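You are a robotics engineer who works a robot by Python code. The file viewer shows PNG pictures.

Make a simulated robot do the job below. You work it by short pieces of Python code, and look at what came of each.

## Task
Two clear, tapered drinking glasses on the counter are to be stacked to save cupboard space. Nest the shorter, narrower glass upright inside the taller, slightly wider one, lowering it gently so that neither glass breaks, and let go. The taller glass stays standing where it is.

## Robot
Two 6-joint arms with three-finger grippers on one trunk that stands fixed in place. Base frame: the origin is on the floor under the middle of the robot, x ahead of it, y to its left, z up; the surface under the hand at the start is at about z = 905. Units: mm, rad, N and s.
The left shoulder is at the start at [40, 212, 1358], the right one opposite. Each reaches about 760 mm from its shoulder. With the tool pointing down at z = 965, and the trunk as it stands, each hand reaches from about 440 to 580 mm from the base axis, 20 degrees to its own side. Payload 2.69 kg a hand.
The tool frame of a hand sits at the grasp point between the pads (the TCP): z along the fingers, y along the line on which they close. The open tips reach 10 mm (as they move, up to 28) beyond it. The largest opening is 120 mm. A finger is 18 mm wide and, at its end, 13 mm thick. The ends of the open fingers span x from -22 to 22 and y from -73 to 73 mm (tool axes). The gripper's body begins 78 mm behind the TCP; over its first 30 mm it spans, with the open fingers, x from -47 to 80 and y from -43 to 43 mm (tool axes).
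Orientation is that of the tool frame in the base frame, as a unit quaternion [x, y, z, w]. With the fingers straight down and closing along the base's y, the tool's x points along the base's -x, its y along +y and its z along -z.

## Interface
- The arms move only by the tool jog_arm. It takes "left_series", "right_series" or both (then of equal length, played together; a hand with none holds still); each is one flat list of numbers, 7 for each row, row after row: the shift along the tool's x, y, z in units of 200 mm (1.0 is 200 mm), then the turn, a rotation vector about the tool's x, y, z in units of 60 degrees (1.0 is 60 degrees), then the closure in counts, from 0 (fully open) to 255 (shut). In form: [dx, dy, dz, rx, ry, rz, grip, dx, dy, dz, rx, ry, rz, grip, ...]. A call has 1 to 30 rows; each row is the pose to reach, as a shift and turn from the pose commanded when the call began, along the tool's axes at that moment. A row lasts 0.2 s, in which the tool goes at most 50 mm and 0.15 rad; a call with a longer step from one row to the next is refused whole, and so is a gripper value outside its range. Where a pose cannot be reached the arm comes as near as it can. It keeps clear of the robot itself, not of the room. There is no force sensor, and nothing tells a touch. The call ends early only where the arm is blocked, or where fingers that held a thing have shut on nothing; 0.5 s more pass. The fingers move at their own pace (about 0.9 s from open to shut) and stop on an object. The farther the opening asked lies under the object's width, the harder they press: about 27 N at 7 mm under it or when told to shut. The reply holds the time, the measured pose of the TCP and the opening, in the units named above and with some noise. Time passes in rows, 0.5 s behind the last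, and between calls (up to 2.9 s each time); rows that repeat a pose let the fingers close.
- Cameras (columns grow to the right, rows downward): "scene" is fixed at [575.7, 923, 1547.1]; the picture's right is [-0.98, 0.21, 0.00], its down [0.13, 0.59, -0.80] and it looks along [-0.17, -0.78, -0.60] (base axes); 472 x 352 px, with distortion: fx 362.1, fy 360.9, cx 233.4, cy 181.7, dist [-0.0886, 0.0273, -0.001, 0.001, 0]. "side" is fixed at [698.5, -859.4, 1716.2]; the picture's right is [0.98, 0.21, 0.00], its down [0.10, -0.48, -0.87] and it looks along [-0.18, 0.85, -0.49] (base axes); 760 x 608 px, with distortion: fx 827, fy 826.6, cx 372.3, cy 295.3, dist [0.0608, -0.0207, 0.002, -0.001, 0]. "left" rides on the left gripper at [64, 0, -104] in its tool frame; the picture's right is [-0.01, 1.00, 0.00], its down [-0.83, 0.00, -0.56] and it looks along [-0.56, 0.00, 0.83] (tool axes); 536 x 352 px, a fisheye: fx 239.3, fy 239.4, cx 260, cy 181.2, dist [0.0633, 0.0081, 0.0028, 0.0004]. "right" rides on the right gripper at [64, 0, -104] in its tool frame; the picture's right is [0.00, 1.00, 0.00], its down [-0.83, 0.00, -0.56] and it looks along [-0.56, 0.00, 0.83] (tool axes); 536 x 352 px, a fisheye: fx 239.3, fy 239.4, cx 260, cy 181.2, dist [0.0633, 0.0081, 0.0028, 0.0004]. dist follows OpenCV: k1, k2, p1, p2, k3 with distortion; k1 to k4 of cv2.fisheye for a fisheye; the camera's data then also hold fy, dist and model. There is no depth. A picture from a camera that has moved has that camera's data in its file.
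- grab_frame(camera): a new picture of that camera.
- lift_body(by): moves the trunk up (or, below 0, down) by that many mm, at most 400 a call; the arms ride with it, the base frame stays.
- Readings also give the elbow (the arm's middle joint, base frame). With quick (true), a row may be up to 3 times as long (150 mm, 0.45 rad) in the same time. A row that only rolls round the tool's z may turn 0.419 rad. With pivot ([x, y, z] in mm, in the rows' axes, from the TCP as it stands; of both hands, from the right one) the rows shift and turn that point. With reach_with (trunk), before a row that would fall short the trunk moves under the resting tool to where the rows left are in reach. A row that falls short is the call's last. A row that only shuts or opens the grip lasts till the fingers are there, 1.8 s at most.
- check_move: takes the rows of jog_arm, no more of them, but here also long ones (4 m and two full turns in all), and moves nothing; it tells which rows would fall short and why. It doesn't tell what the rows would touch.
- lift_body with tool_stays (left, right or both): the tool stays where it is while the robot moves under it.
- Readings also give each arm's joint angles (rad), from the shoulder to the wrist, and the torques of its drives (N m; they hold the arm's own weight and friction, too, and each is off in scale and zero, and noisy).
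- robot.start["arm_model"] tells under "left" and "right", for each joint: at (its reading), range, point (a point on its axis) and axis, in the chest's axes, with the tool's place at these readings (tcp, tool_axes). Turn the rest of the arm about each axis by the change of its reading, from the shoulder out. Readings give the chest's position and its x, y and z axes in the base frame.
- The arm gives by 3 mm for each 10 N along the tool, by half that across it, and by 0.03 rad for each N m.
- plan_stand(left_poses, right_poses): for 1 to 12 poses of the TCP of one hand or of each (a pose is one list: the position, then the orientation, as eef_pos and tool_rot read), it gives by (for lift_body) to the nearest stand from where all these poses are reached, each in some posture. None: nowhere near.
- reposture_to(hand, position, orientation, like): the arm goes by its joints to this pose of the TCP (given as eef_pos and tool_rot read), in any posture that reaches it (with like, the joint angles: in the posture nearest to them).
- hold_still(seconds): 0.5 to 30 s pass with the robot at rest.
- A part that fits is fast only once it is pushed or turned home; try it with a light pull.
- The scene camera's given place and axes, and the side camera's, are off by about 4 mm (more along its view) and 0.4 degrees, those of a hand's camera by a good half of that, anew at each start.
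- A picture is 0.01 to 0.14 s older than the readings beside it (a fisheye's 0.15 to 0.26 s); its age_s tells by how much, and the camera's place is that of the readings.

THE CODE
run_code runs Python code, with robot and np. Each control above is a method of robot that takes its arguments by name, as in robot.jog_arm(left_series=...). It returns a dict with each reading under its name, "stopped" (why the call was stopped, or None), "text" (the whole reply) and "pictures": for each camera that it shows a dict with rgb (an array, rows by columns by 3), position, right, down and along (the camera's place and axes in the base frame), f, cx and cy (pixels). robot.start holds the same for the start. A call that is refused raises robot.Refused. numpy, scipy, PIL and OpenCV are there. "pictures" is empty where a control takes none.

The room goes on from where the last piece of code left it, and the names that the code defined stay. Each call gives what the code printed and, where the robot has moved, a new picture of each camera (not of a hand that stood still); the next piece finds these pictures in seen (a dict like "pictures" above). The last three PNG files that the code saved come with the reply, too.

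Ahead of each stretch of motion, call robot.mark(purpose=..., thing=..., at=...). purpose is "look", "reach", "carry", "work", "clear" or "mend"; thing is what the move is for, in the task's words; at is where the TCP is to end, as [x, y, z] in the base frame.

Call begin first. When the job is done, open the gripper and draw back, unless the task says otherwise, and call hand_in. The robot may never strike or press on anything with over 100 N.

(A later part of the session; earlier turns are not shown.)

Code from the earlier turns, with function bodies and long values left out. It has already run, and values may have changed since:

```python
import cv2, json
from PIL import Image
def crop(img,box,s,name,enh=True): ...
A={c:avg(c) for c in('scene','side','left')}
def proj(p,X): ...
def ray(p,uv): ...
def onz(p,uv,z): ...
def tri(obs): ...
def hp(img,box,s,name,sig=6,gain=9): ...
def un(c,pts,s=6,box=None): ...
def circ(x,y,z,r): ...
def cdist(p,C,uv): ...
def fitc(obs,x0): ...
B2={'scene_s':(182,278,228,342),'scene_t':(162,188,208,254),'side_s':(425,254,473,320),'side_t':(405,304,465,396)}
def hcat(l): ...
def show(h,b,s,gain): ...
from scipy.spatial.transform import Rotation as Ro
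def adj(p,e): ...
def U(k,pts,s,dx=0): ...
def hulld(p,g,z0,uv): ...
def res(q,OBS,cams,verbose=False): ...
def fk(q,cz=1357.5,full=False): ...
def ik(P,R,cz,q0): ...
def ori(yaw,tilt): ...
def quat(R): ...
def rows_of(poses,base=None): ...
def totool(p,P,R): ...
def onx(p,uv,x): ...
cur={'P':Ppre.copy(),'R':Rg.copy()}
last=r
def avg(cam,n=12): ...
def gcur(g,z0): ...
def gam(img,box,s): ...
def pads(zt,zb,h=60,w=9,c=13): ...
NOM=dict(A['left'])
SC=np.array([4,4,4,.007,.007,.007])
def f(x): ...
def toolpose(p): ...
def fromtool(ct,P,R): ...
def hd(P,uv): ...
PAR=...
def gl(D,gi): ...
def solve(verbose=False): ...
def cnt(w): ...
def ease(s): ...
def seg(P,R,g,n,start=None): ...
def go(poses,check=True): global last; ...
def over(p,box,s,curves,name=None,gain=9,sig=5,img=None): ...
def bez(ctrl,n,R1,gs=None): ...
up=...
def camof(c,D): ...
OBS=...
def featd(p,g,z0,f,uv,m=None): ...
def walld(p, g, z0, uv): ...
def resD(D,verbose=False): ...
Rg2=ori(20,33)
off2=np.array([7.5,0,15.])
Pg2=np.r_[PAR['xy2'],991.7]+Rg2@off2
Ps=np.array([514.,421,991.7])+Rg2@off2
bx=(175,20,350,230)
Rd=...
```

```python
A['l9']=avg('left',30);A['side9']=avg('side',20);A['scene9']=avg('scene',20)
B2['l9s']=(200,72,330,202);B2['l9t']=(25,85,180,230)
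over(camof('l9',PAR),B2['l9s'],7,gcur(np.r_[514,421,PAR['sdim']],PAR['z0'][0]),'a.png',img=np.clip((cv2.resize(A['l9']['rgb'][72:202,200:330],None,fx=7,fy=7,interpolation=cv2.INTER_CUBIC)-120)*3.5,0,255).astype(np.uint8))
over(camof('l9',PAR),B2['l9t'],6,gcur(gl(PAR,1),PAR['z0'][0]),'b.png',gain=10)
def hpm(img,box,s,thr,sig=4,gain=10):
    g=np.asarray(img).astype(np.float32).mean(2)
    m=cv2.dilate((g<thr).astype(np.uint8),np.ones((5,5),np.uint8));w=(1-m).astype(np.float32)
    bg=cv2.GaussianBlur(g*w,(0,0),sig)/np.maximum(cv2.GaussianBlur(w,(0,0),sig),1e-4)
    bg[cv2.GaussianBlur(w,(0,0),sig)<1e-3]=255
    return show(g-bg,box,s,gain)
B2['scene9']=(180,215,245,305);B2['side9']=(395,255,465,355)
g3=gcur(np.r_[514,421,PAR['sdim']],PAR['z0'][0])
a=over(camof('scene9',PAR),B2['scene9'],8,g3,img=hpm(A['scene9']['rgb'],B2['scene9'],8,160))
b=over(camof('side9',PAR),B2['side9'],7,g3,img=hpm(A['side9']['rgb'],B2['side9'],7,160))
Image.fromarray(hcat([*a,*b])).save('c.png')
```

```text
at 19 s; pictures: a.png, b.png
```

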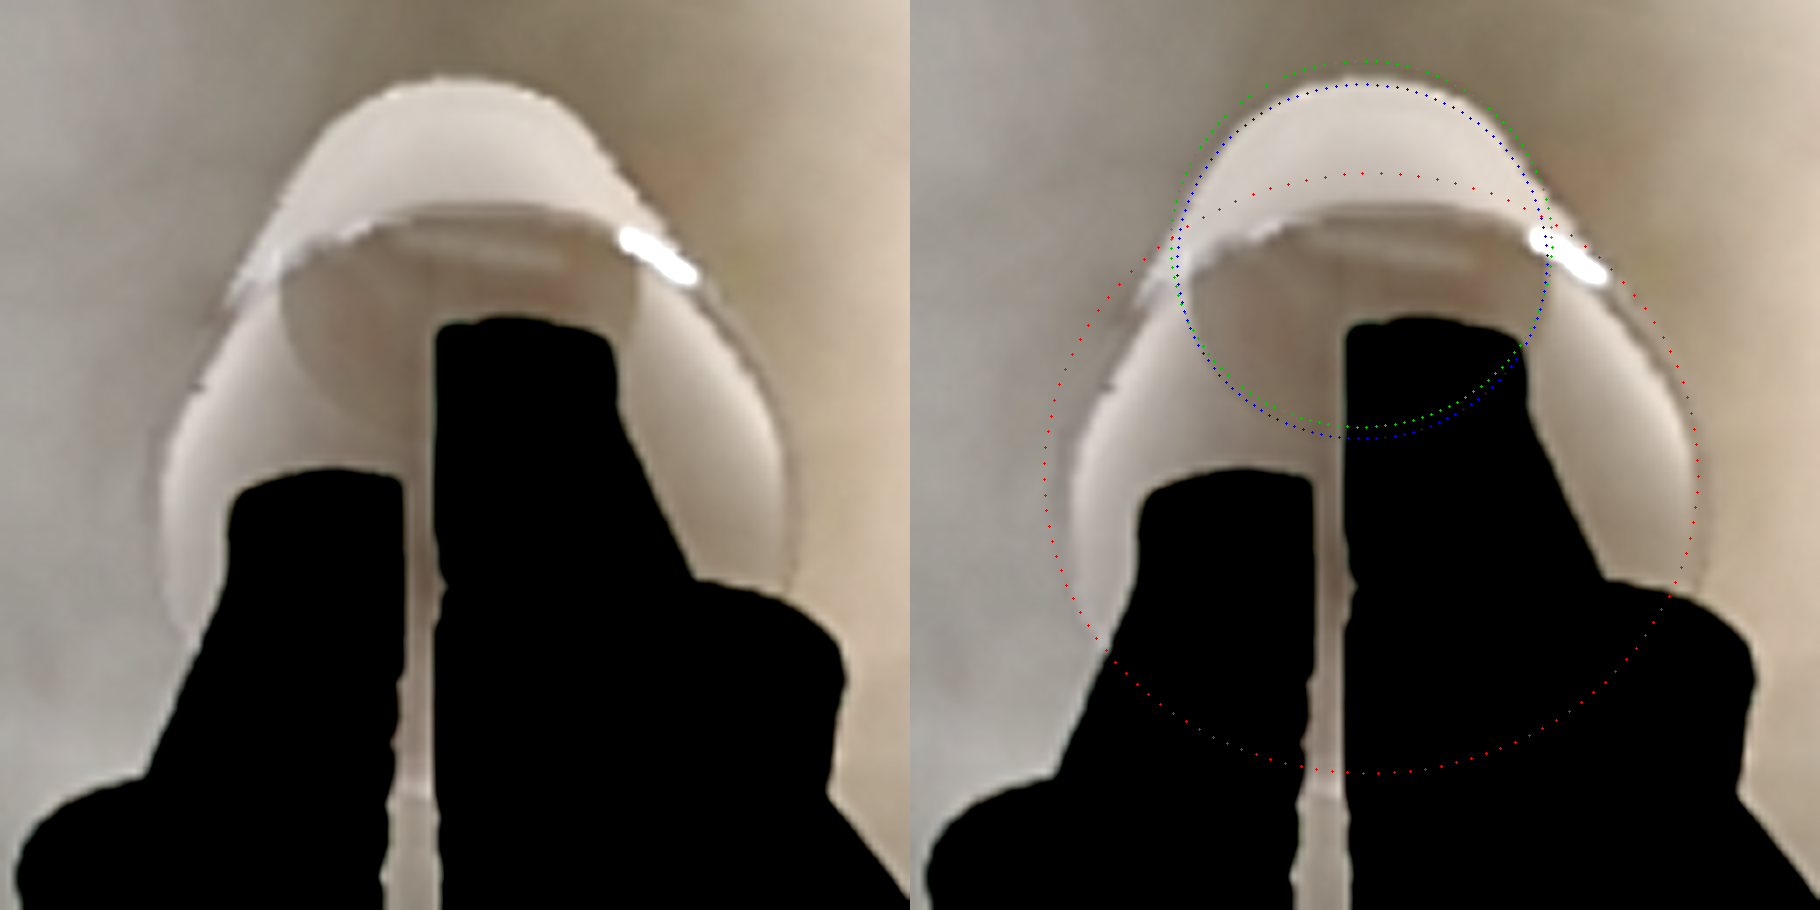

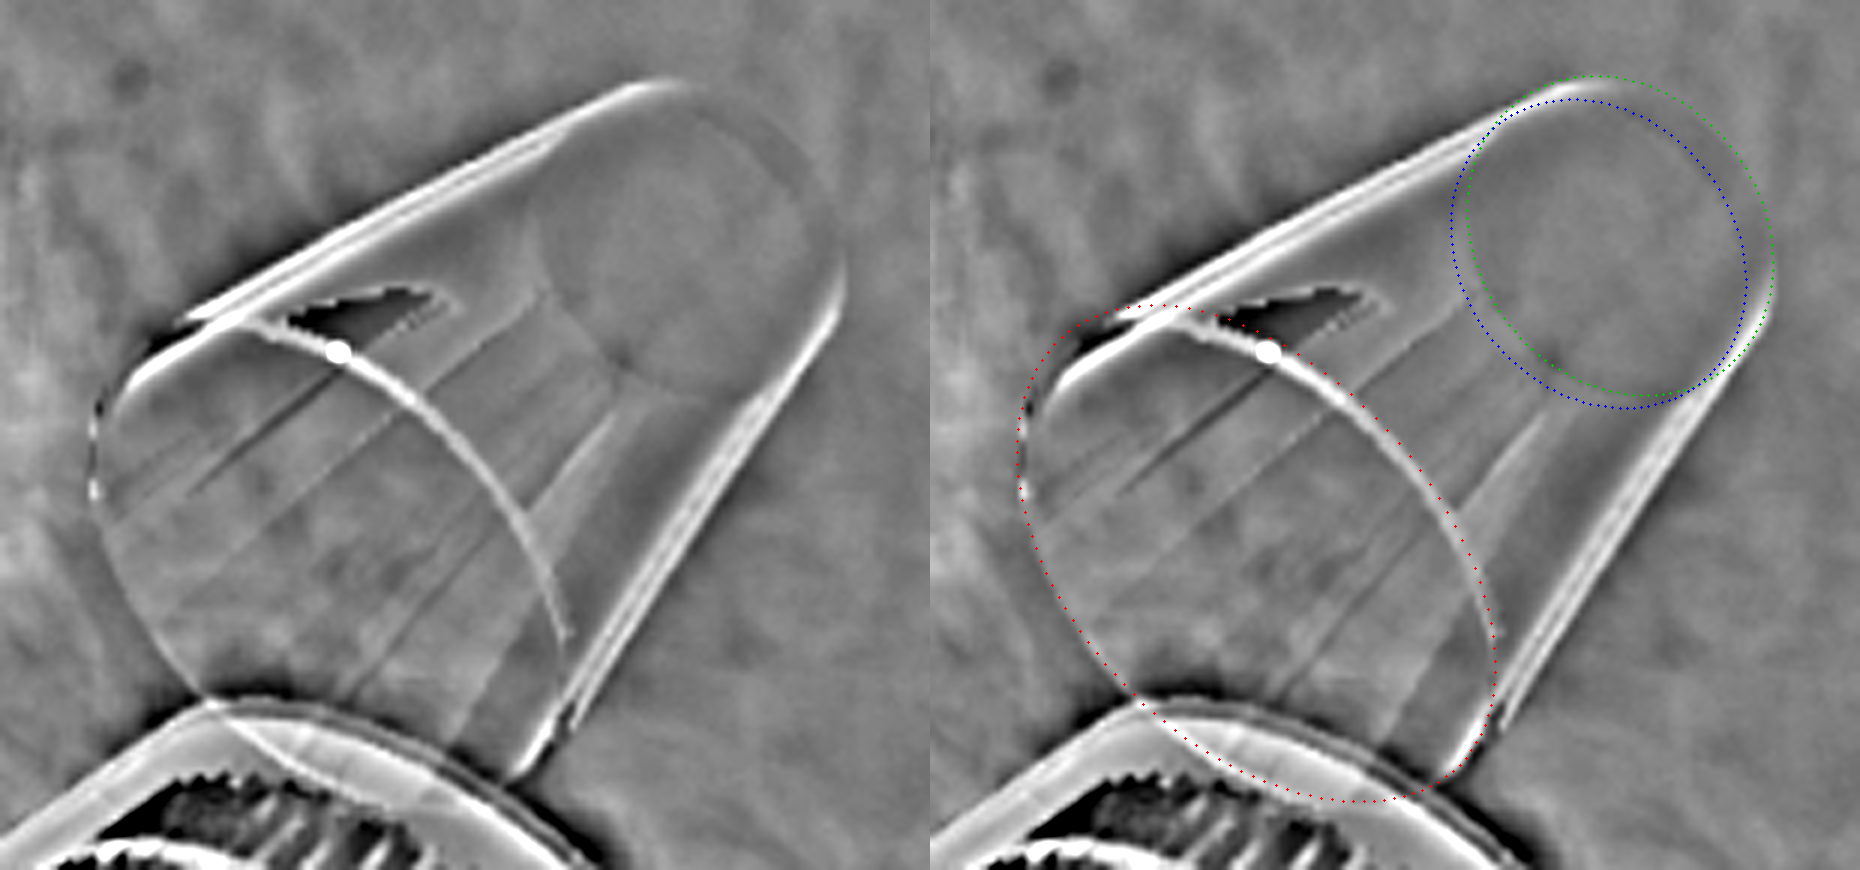

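View /workdir/runs/start0/c.png

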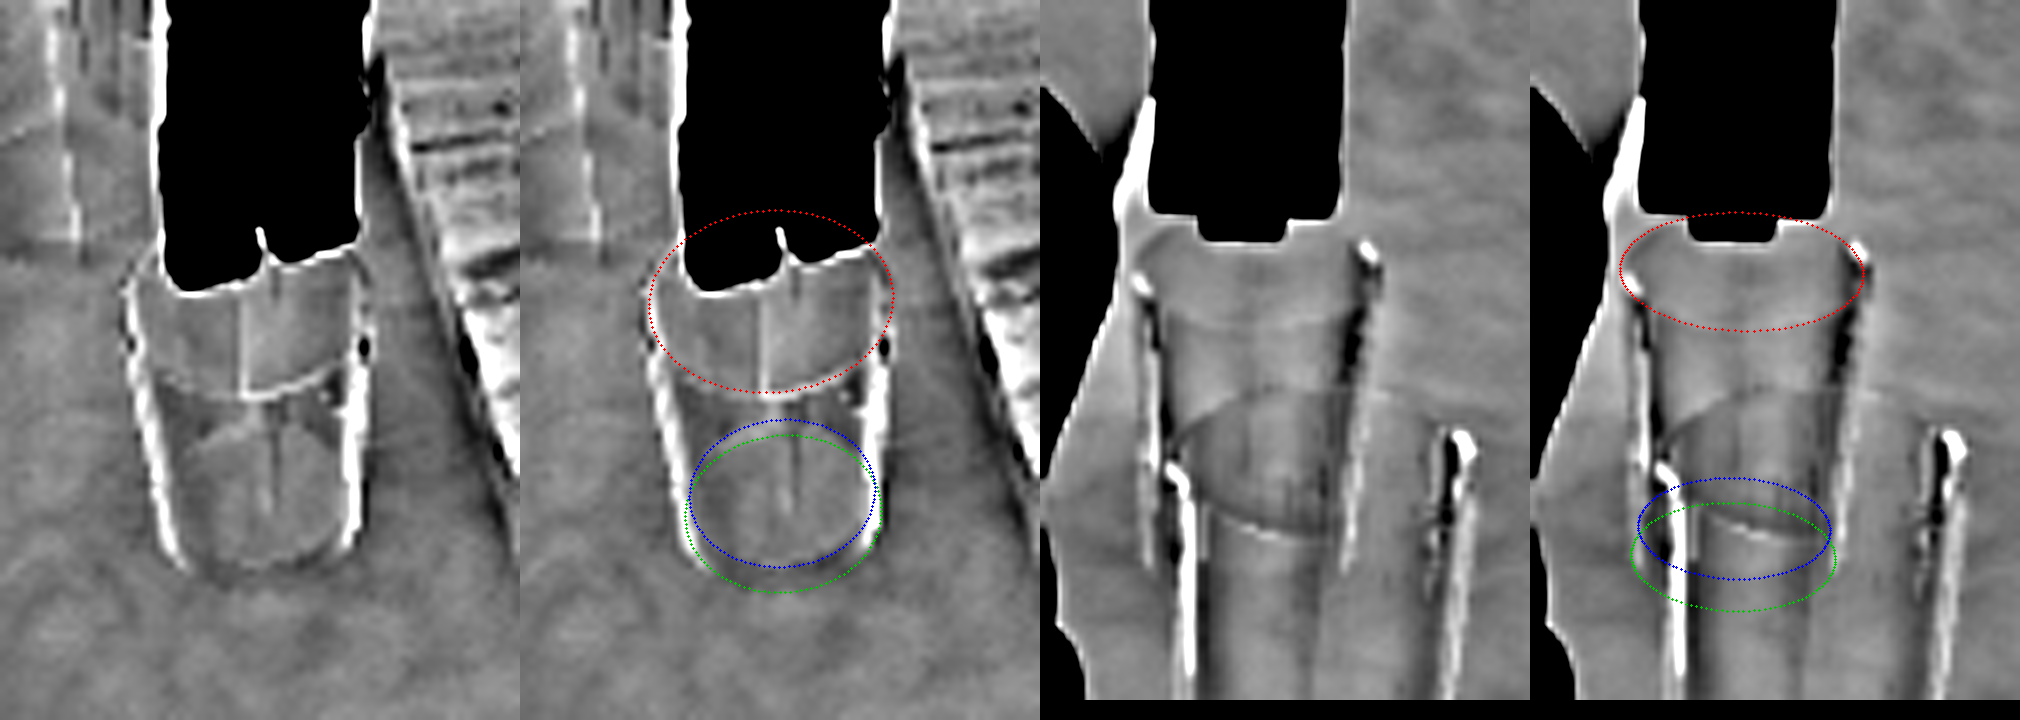

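```python
OBS+=[('l9',3,'rim',U('l9s',[(280,262),(345,230),(420,211),(490,208),(560,215),(630,238),(690,275),(735,330),(778,410),(794,500),(788,575),(155,520),(165,440),(193,375),(235,305),(170,620),(418,797)],7)),
('l9',3,'bot',U('l9s',[(330,128),(380,92),(460,74),(520,86),(570,113)],7)),
('l9',3,'floor',U('l9s',[(280,300),(295,355),(335,408),(385,440),(640,290),(630,335)],7)),
('l9',1,'rim',U('l9t',[(92,490),(93,430),(100,405),(135,355),(180,328),(250,328),(290,335),(338,352),(410,398),(470,455),(520,520),(552,580),(570,635),(570,715),(540,765),(440,808),(370,800),(300,770),(245,732),(190,680),(140,610),(108,545)],6)),
('l9',1,'bot',U('l9t',[(625,85),(670,78),(730,97),(785,137),(825,195),(846,270),(843,305),(538,250),(565,310),(620,365),(690,394)],6)),
('l9',1,'floor',U('l9t',[(700,112),(755,148),(797,205),(815,260)],6)),
('l9',1,'wall',U('l9t',[(560,115),(450,172),(330,235),(200,308),(815,355),(750,460),(670,585),(590,715)],6))]
PAR['xy3']=np.array([516.,422]);PAR['v_l9']=np.zeros(6)
solve()
for c,gi,f,uv in OBS:
    if c=='l9': print(gi,f,featd(camof(c,PAR),gl(PAR,gi),PAR['z0'][0],f,uv).round(1))
def truepose(c):
    p=camof(c,PAR);ct=adj(NOM,PAR['mount']*SC*.5)
    R=np.array([p['right'],p['down'],p['along']]).T@np.array([ct['right'],ct['down'],ct['along']])
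    return p['position']-R@ct['position'],R
Pt,Rt=truepose('l9');print('true',Pt.round(1),'cmd',cur['P'].round(1),Ro.from_matrix(Rt@cur['R'].T).as_rotvec().round(4))
print('small rim in tool',(Rt.T@(np.r_[PAR['xy3'],PAR['z0']+PAR['sdim'][0]]-Pt)).round(1))
print('tall rim in tool',(Rt.T@(np.r_[PAR['xy1'],PAR['z0']+PAR['tdim'][0]]-Pt)).round(1))
CT=adj(NOM,PAR['mount']*SC*.5)
print(onx(CT,U('l9s',[(437,326),(500,317),(608,338),(620,400),(695,578),(846,680)],7),21.5).round(1))
print(onx(CT,U('l9s',[(402,480),(335,468),(235,493),(228,560),(147,775),(15,875)],7),8.6).round(1))
print('fk',fk(last['left_joint angles'],last['chest position'][2])[0])
```

```text
sdim [86.52 32.05 26.77  8.74] +- [0.4 0.1 0.2 0.4]
tdim [110.9   36.17  30.85   8.66] +- [0.4 0.2 0.1 0.3]
xy0 [543.95 527.4 ] +- [0.9 0.7]
xy1 [552.64 291.07] +- [0.9 0.8]
z0 [904.77] +- [1.1]
scene [ 0.82 -0.36 -0.69 -0.38  0.06 -0.86] +- [0.6 0.5 0.7 0.4 0.5 0.4]
side [ 1.16  0.04 -0.33 -0.7   0.5   0.53] +- [1.  0.8 0.8 0.3 0.6 0.4]
mount [-0.29  0.36  1.76  0.05  0.49 -0.87] +- [0.3 0.2 0.6 0.5 0.5 0.6]
pad [  7.05 -39.87  60.31   8.61  12.85] +- [1.3 1.2 0.4 0.2 0.2]
v_left [ 0.31 -0.02  0.43  0.06 -0.23 -0.22] +- [0.9 0.9 0.9 0.7 0.7 0.8]
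v_l2 [-0.28  1.55  0.46  1.27 -0.08  0.72] +- [0.6 0.8 0.7 0.8 0.7 0.8]
xy2 [543.18 444.99] +- [0.9 0.7]
v_l3 [-0.4  -0.2   1.27 -0.57  0.38 -0.  ] +- [0.6 0.7 0.7 0.7 0.7 1. ]
v_l6 [ 0.44 -0.   -1.72 -0.43  0.19 -0.58] +- [0.6 0.7 0.6 0.6 0.7 0.8]
misc [2.58 0.21] +- [0.1 0.1]
xy3 [516.53 422.17] +- [0.9 0.7]
v_l9 [-0.48 -0.91 -0.37  0.82 -0.88 -0.37] +- [0.7 0.8 0.7 0.7 0.7 1. ]
3 rim [ 0.7  0.4  0.1 -0.1  0.2  0.5  0.6 -0.4 -0.5 -0.4  0.4 -0.5 -0.9 -1.2  0.1  1.   1. ]
3 bot [-0.3  0.2  0.4  0.1 -0.2]
3 floor [-0.2  0.2  0.3  0.5 -0.1 -0.1]
1 rim [ 0.5  0.6  0.6  0.2  0.3 -0.7 -0.5 -0.2 -0.2 -0.2  0.1  0.3  0.5  0.4 -0.5 -0.4 -0.  -0.1 -0.3 -0.3 -0.5 -0.1]
1 bot [ 0.3  0.4 -0.4 -0.7 -0.7  0.   0.3  0.7  0.2 -0.3 -0.6]
1 floor [0.9 0.5 0.2 0. ]
1 wall [-0.  -0.5 -0.7 -0.9 -0.5  0.3  0.3  0.2]
true [ 512.7  416.3 1034.1] cmd [ 514.8  416.6 1034. ] [-0.0019  0.0024  0.0013]
small rim in tool [-4.9  5.2 42.8]
tall rim in tool [ -17.5 -130.2   18.5]
[[ 21.5   1.4  23.7]
 [ 21.5   6.4  25.9]
 [ 21.5  14.4  21.1]
 [ 21.5  13.9   8. ]
 [ 21.5  15.3 -19. ]
 [ 21.5  21.4 -29.9]]
[[  8.6  -1.4  23.3]
 [  8.6  -6.9  25.8]
 [  8.6 -14.6  21. ]
 [  8.6 -14.    9.1]
 [  8.6 -16.  -19.1]
 [  8.6 -22.1 -28.9]]
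fk [ 513.06877237  415.34628469 1034.4311765 ]
at 19 s; pictures: none, as the robot has not moved
```

```python
Pin=cur['P']+Rd@np.array([-4.3,1.0,39.8])
robot.mark(purpose='reach',thing='the inside of the shorter glass',at=Pin.tolist())
go(bez([cur['P'],Pin+36*up,Pin+30*up,Pin],7,Rd))
A['l10']=avg('left',12)
def lin(img,box,s,lo=120,g=3.5): return np.clip((cv2.resize(img[box[1]:box[3],box[0]:box[2]],None,fx=s,fy=s,interpolation=cv2.INTER_CUBIC)-lo)*g,0,255).astype(np.uint8)
B2['in']=(180,70,360,250)
over(camof('l10',PAR),B2['in'],5,gcur(gl(PAR,3),PAR['z0'][0]),'a.png',img=lin(A['l10']['rgb'],B2['in'],5,60,1.8));
```

```text
stopped None t 20.8 pos [518.7, 416.0, 996.1] err [-0.1 -2.3  1.9] rot err [-0.002  0.002  0.002] w 3.2 g 249.0
 q [1.183, 0.396, 0.0, 0.29, 0.15, -1.506, -0.204] tau [14.79, 3.01, 0.17, 4.74, -0.06, 0.0, -0.1] chest [0.4, -0.3, 1336.2]
at 21 s; pictures: scene, left, side, a.png
```

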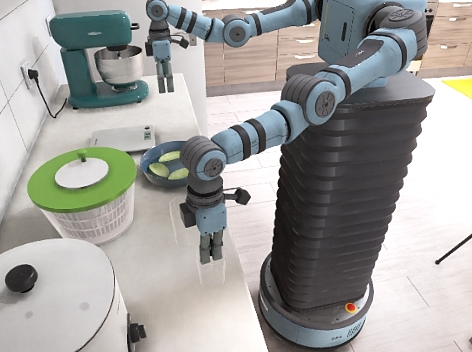

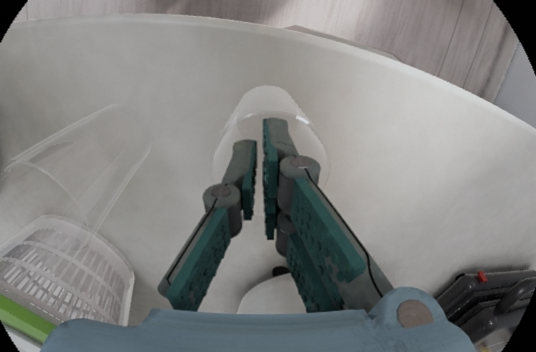

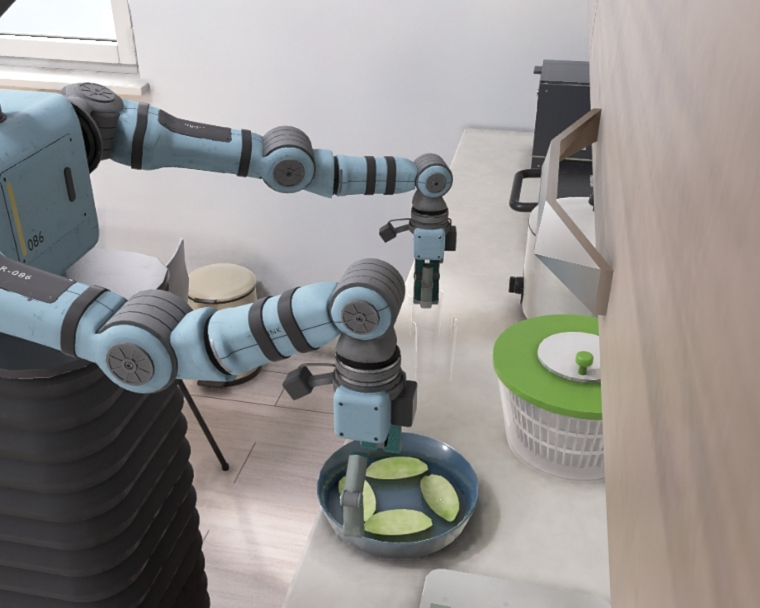

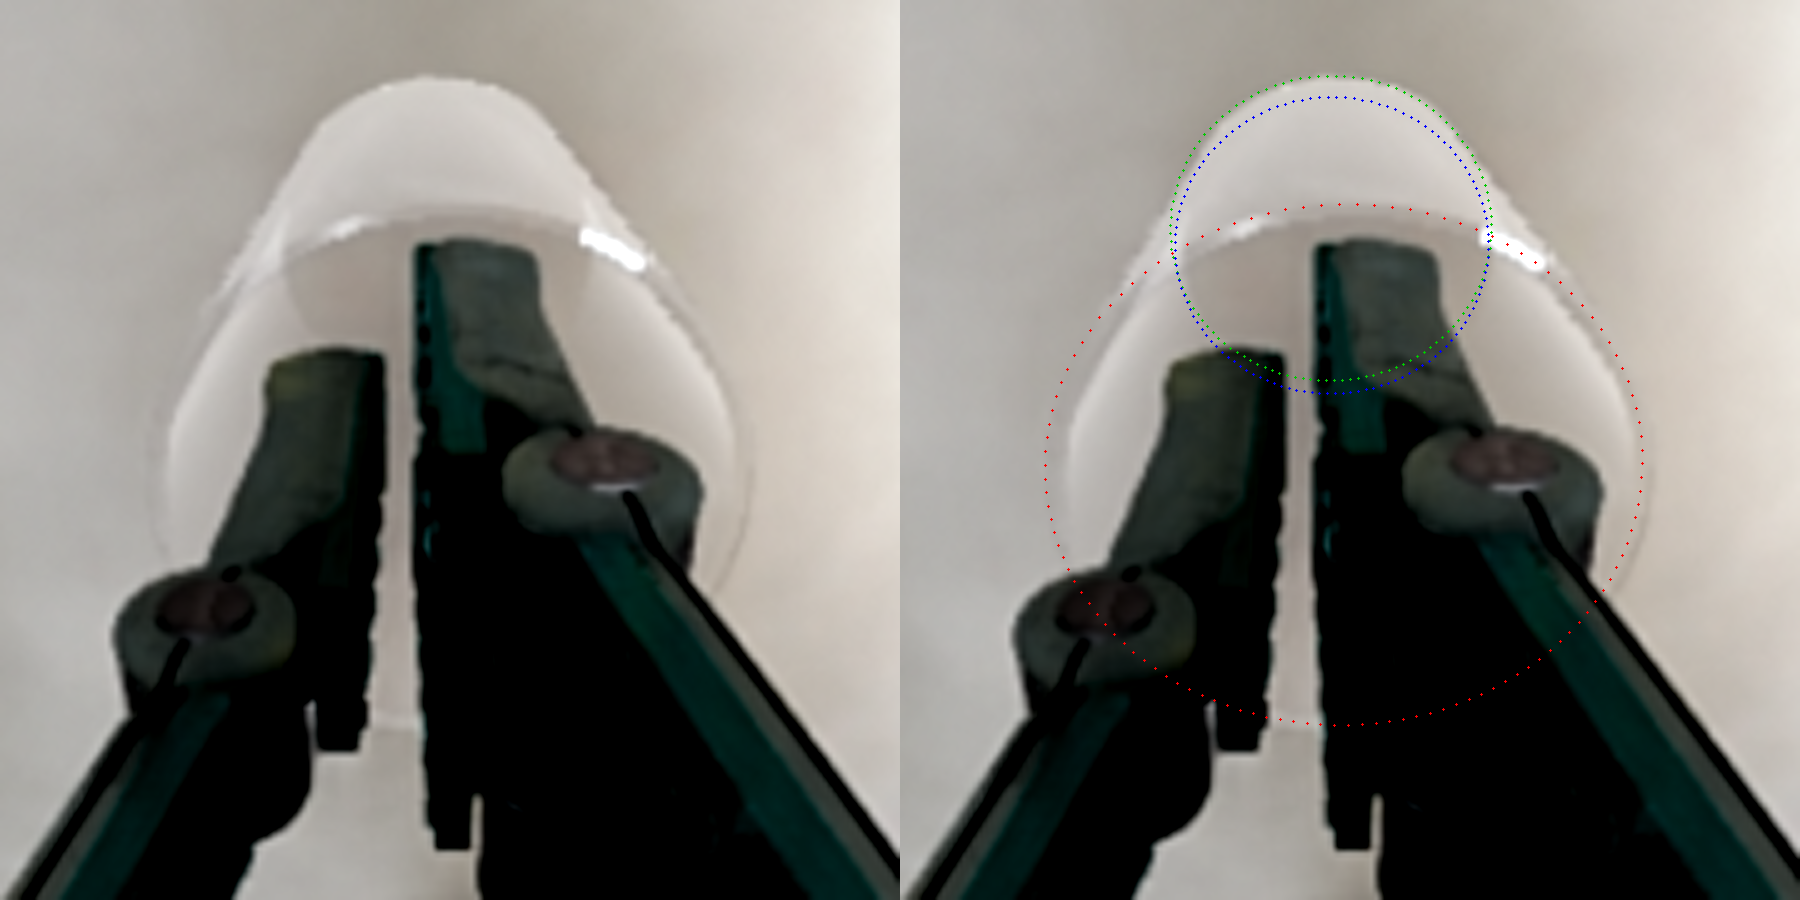

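```python
go([(Pin,Rd,cnt(w)) for w in (10,15,19,23,27)])
A['l11']=avg('left',12)
Image.fromarray(hcat([lin(A[k]['rgb'],B2['in'],5,60,1.8) for k in('l10','l11')])).save('a.png')
```

```text
stopped None t 22.8 pos [519.6, 416.4, 995.8] err [ 0.8 -1.9  1.6] rot err [-0.004  0.004  0.002] w 26.5 g 198.0
 q [1.192, 0.398, 0.0, 0.272, 0.15, -1.496, -0.209] tau [14.56, 2.83, 0.56, 5.22, -0.06, 0.1, 0.01] chest [0.2, -0.3, 1336.2]
at 23 s; pictures: scene, left, side, a.png
```

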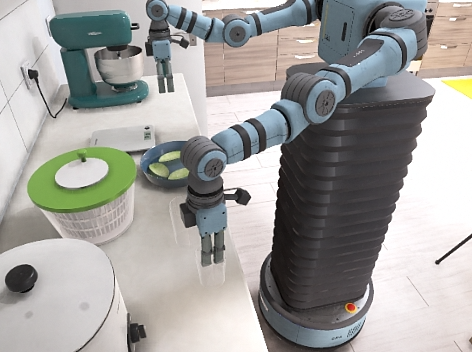

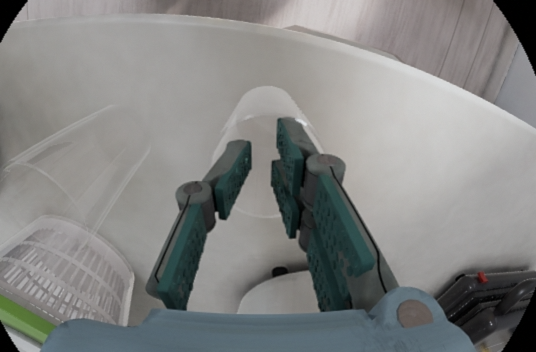

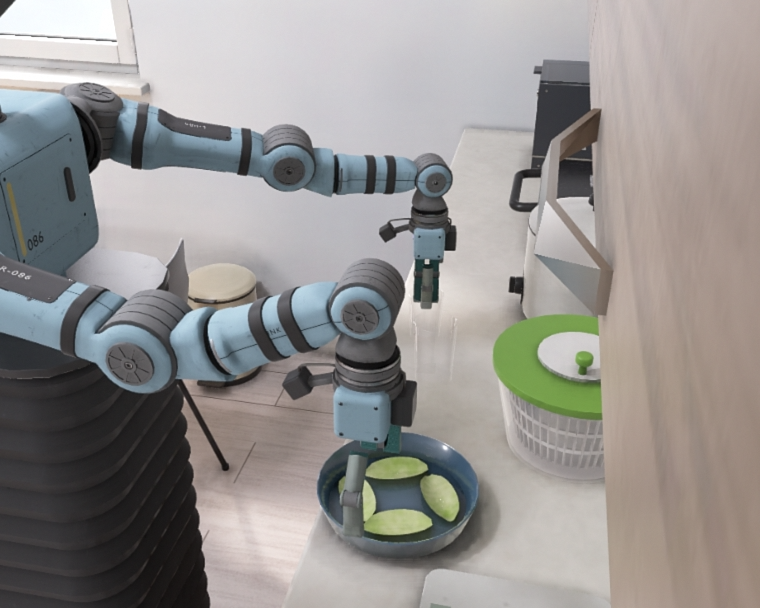

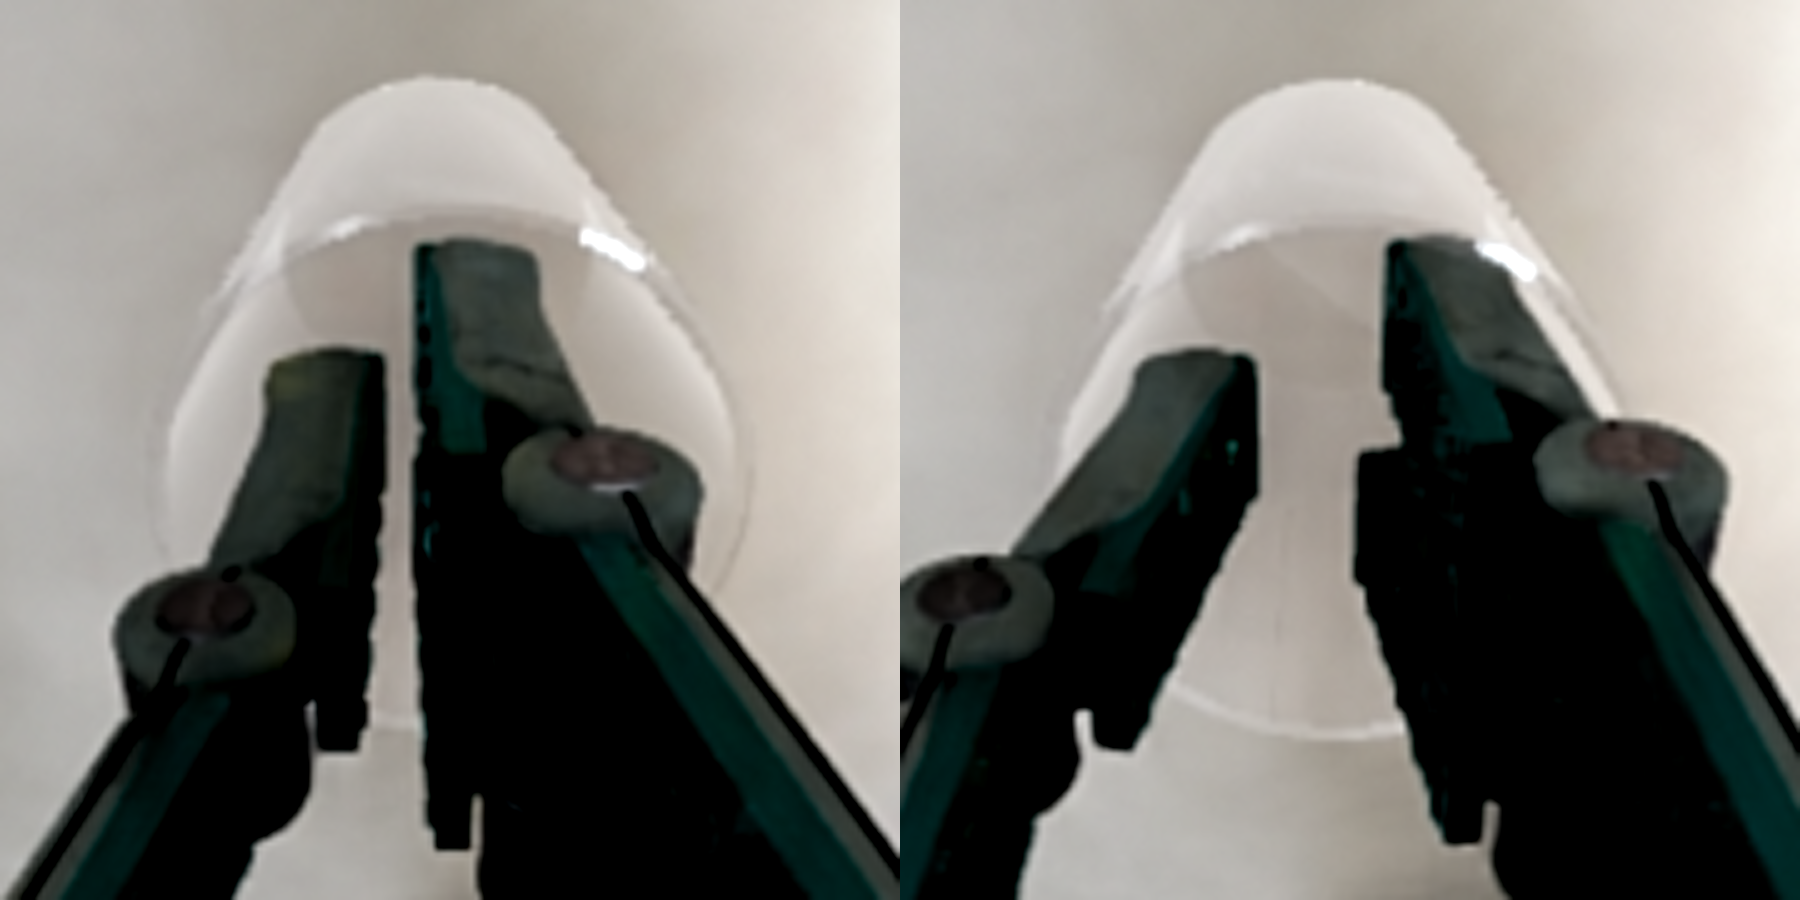

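```python
go([(Pin,Rd,cnt(33))])
A['l12']=avg('left',20)
Image.fromarray(hcat([lin(A[k]['rgb'],B2['in'],5,20,1.4) for k in('l11','l12')])).save('a.png')
```

```text
stopped None t 23.4 pos [519.6, 416.3, 995.7] err [ 0.8 -2.   1.5] rot err [-0.004  0.004  0.002] w 32.9 g 185.0
 q [1.196, 0.398, 0.0, 0.265, 0.148, -1.492, -0.209] tau [15.0, 2.63, 0.27, 5.14, -0.06, 0.13, -0.04] chest [0.2, -0.3, 1336.2]
at 23 s; pictures: scene, left, side, a.png
```

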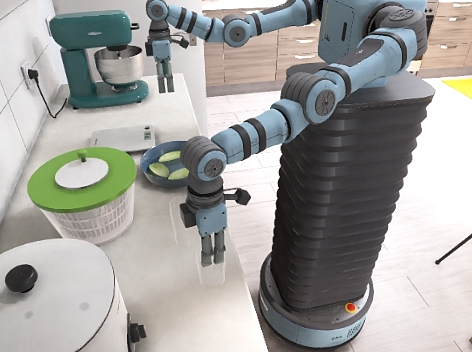

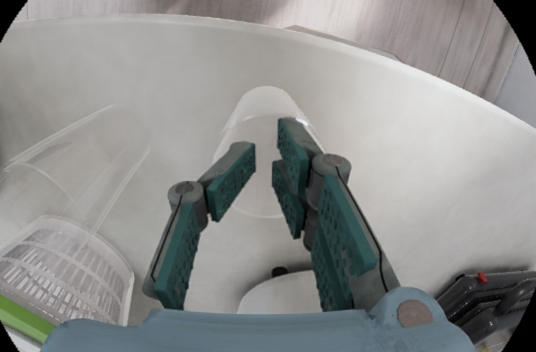

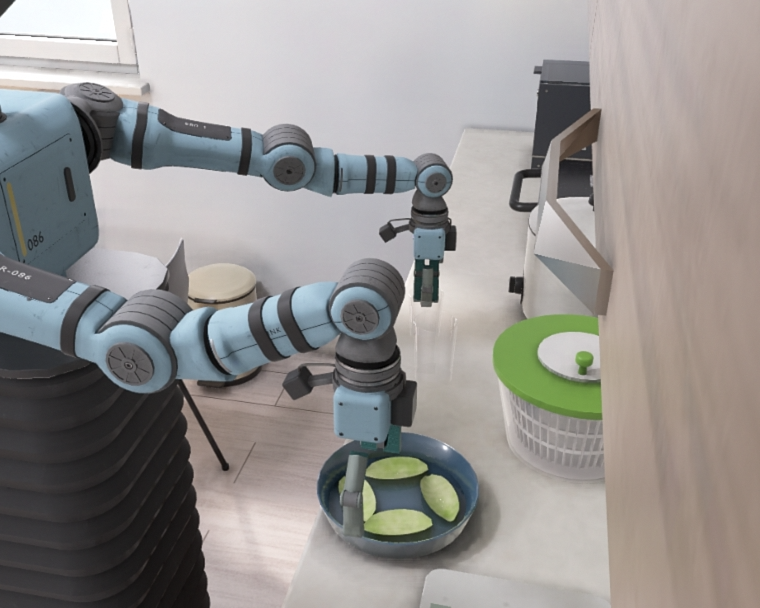

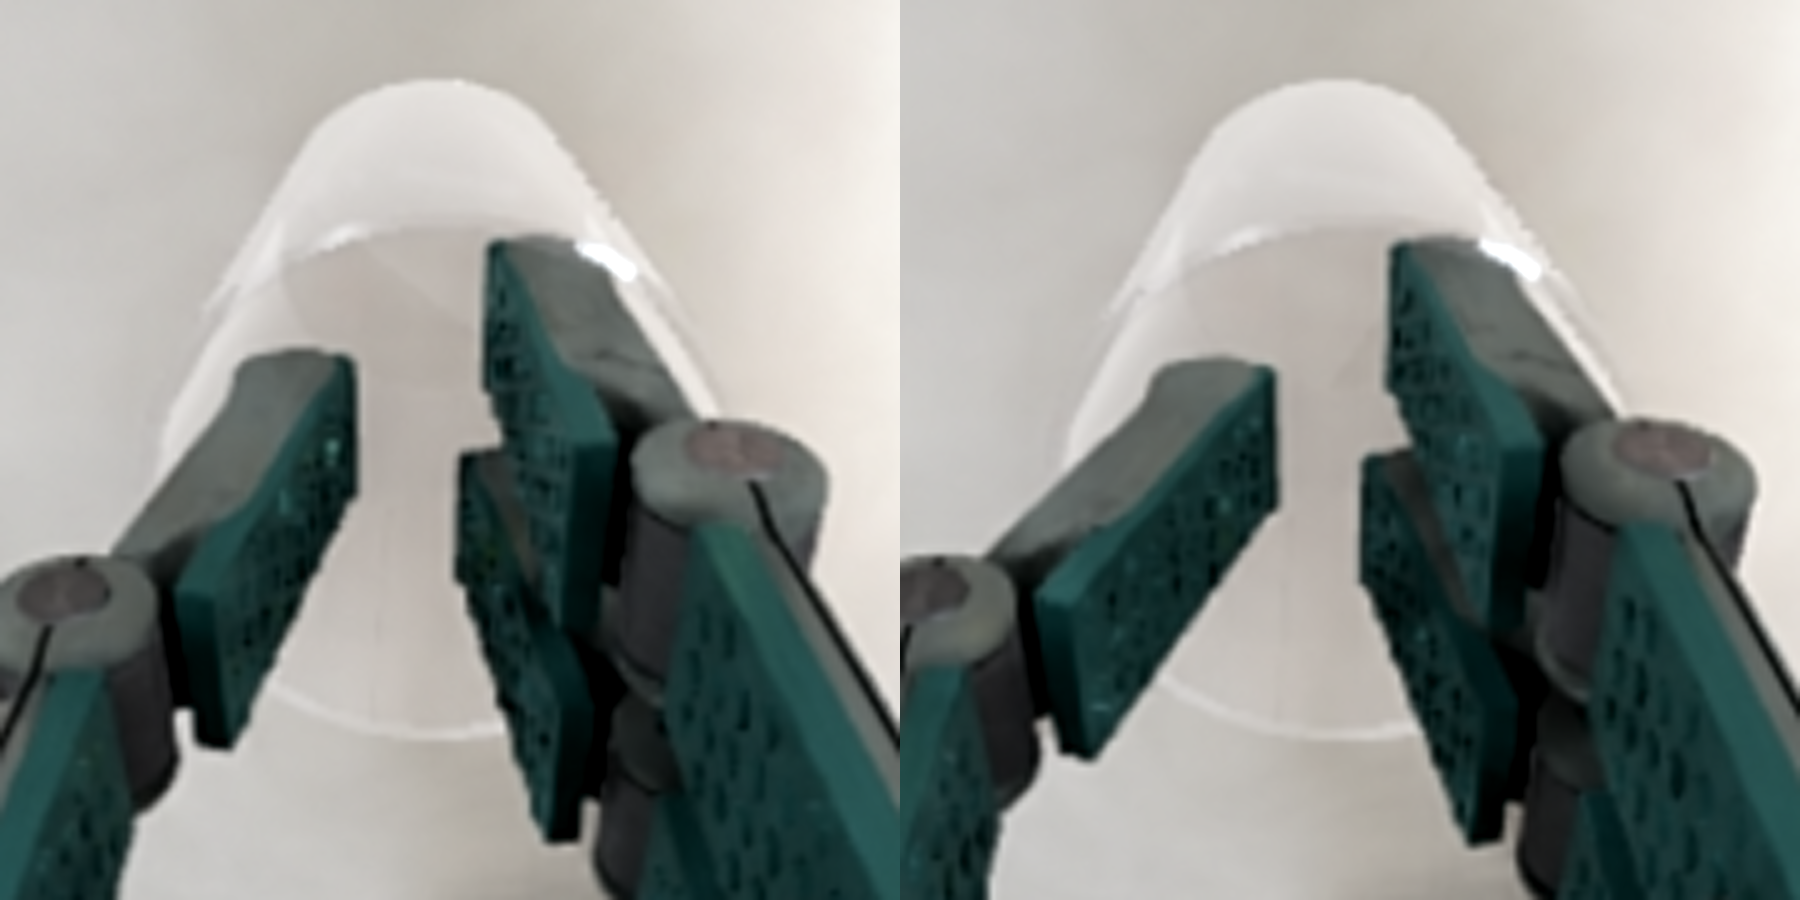

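```python
for nm,s1,s2 in (('l10',[(383,357),(350,497)],[(415,246),(440,455)]),('l11',[(352,360),(215,590)],[(488,246),(572,445)]),('l12',[(372,372),(168,597)],[(492,247),(597,447)])):
    a=onx(CT,U('in',s1,5),8.6);b=onx(CT,U('in',s2,5),21.5)
    print(nm,a.round(1).tolist(),b.round(1).tolist(),np.degrees(np.arctan2(a[0,1]-a[1,1],a[0,2]-a[1,2])).round(1),np.degrees(np.arctan2(b[1,1]-b[0,1],b[0,2]-b[1,2])).round(1))
A['side12']=avg('side',20);A['scene12']=avg('scene',20)
A['l12b']=avg('left',20)
Image.fromarray(hcat([gam(A[k]['rgb'],(150,80,380,270),4) for k in('l12','l12b')])).save('a.png')
```

```text
l10 [[8.6, -1.8, 22.2], [8.6, -4.4, -8.5]] [[21.5, 1.7, 22.6], [21.5, 3.1, -24.2]] 4.8 1.6
l11 [[8.6, -5.3, 21.4], [8.6, -14.7, -22.9]] [[21.5, 9.6, 22.6], [21.5, 12.9, -22.6]] 12.0 4.3
l12 [[8.6, -3.0, 18.2], [8.6, -18.4, -23.9]] [[21.5, 10.0, 22.3], [21.5, 14.8, -22.9]] 20.1 6.1
at 23 s; pictures: a.png
```

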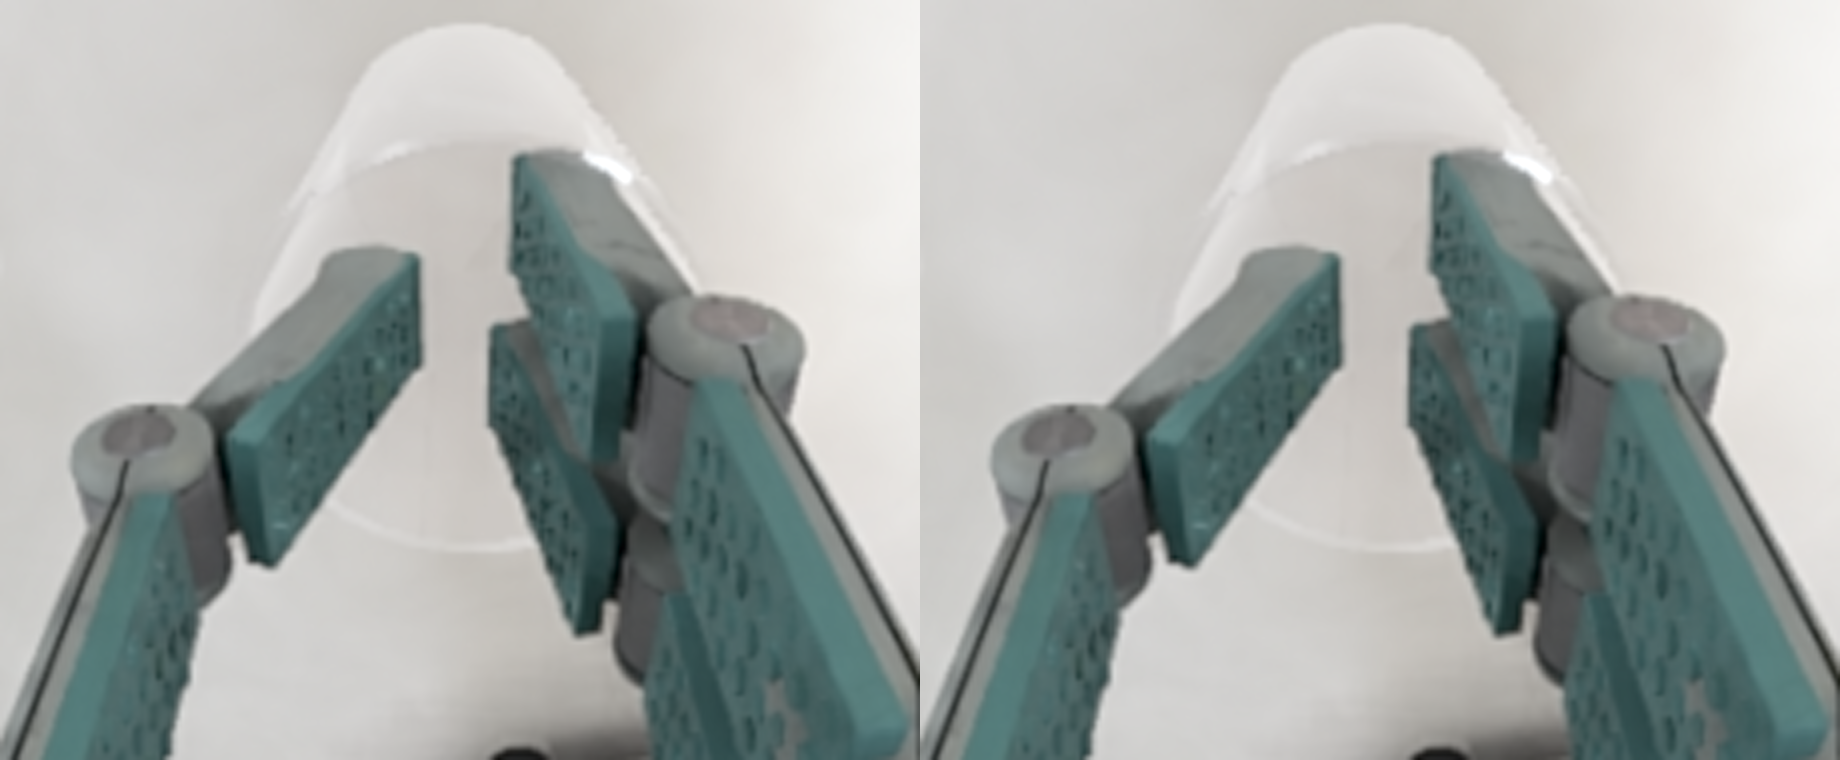

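```python
robot.mark(purpose='carry',thing='the shorter glass',at=[554,287,1003])
go(seg(Pin+5*up,Rd,cur['g'],3))
A['l13']=avg('left',20);A['side13']=avg('side',20);A['scene13']=avg('scene',20)
Image.fromarray(hcat([lin(A[k]['rgb'],B2['in'],5,20,1.4) for k in('l12b','l13')])).save('a.png')
Image.fromarray(hcat([hpm(A[k]['rgb'],B2['side9'],6,160) for k in('side12','side13')]+[hpm(A[k]['rgb'],B2['scene9'],7,160) for k in('scene12','scene13')])).save('b.png')
```

```text
stopped None t 25.0 pos [518.5, 416.8, 1001.0] err [-0.3 -1.5  1.8] rot err [-0.004  0.004  0.002] w 32.7 g 185.0
 q [1.164, 0.401, 0.0, 0.353, 0.161, -1.55, -0.201] tau [14.9, 2.63, 0.32, 5.6, 0.0, -0.04, -0.01] chest [-0.5, 0.3, 1336.1]
at 25 s; pictures: scene, left, side, a.png, b.png
```

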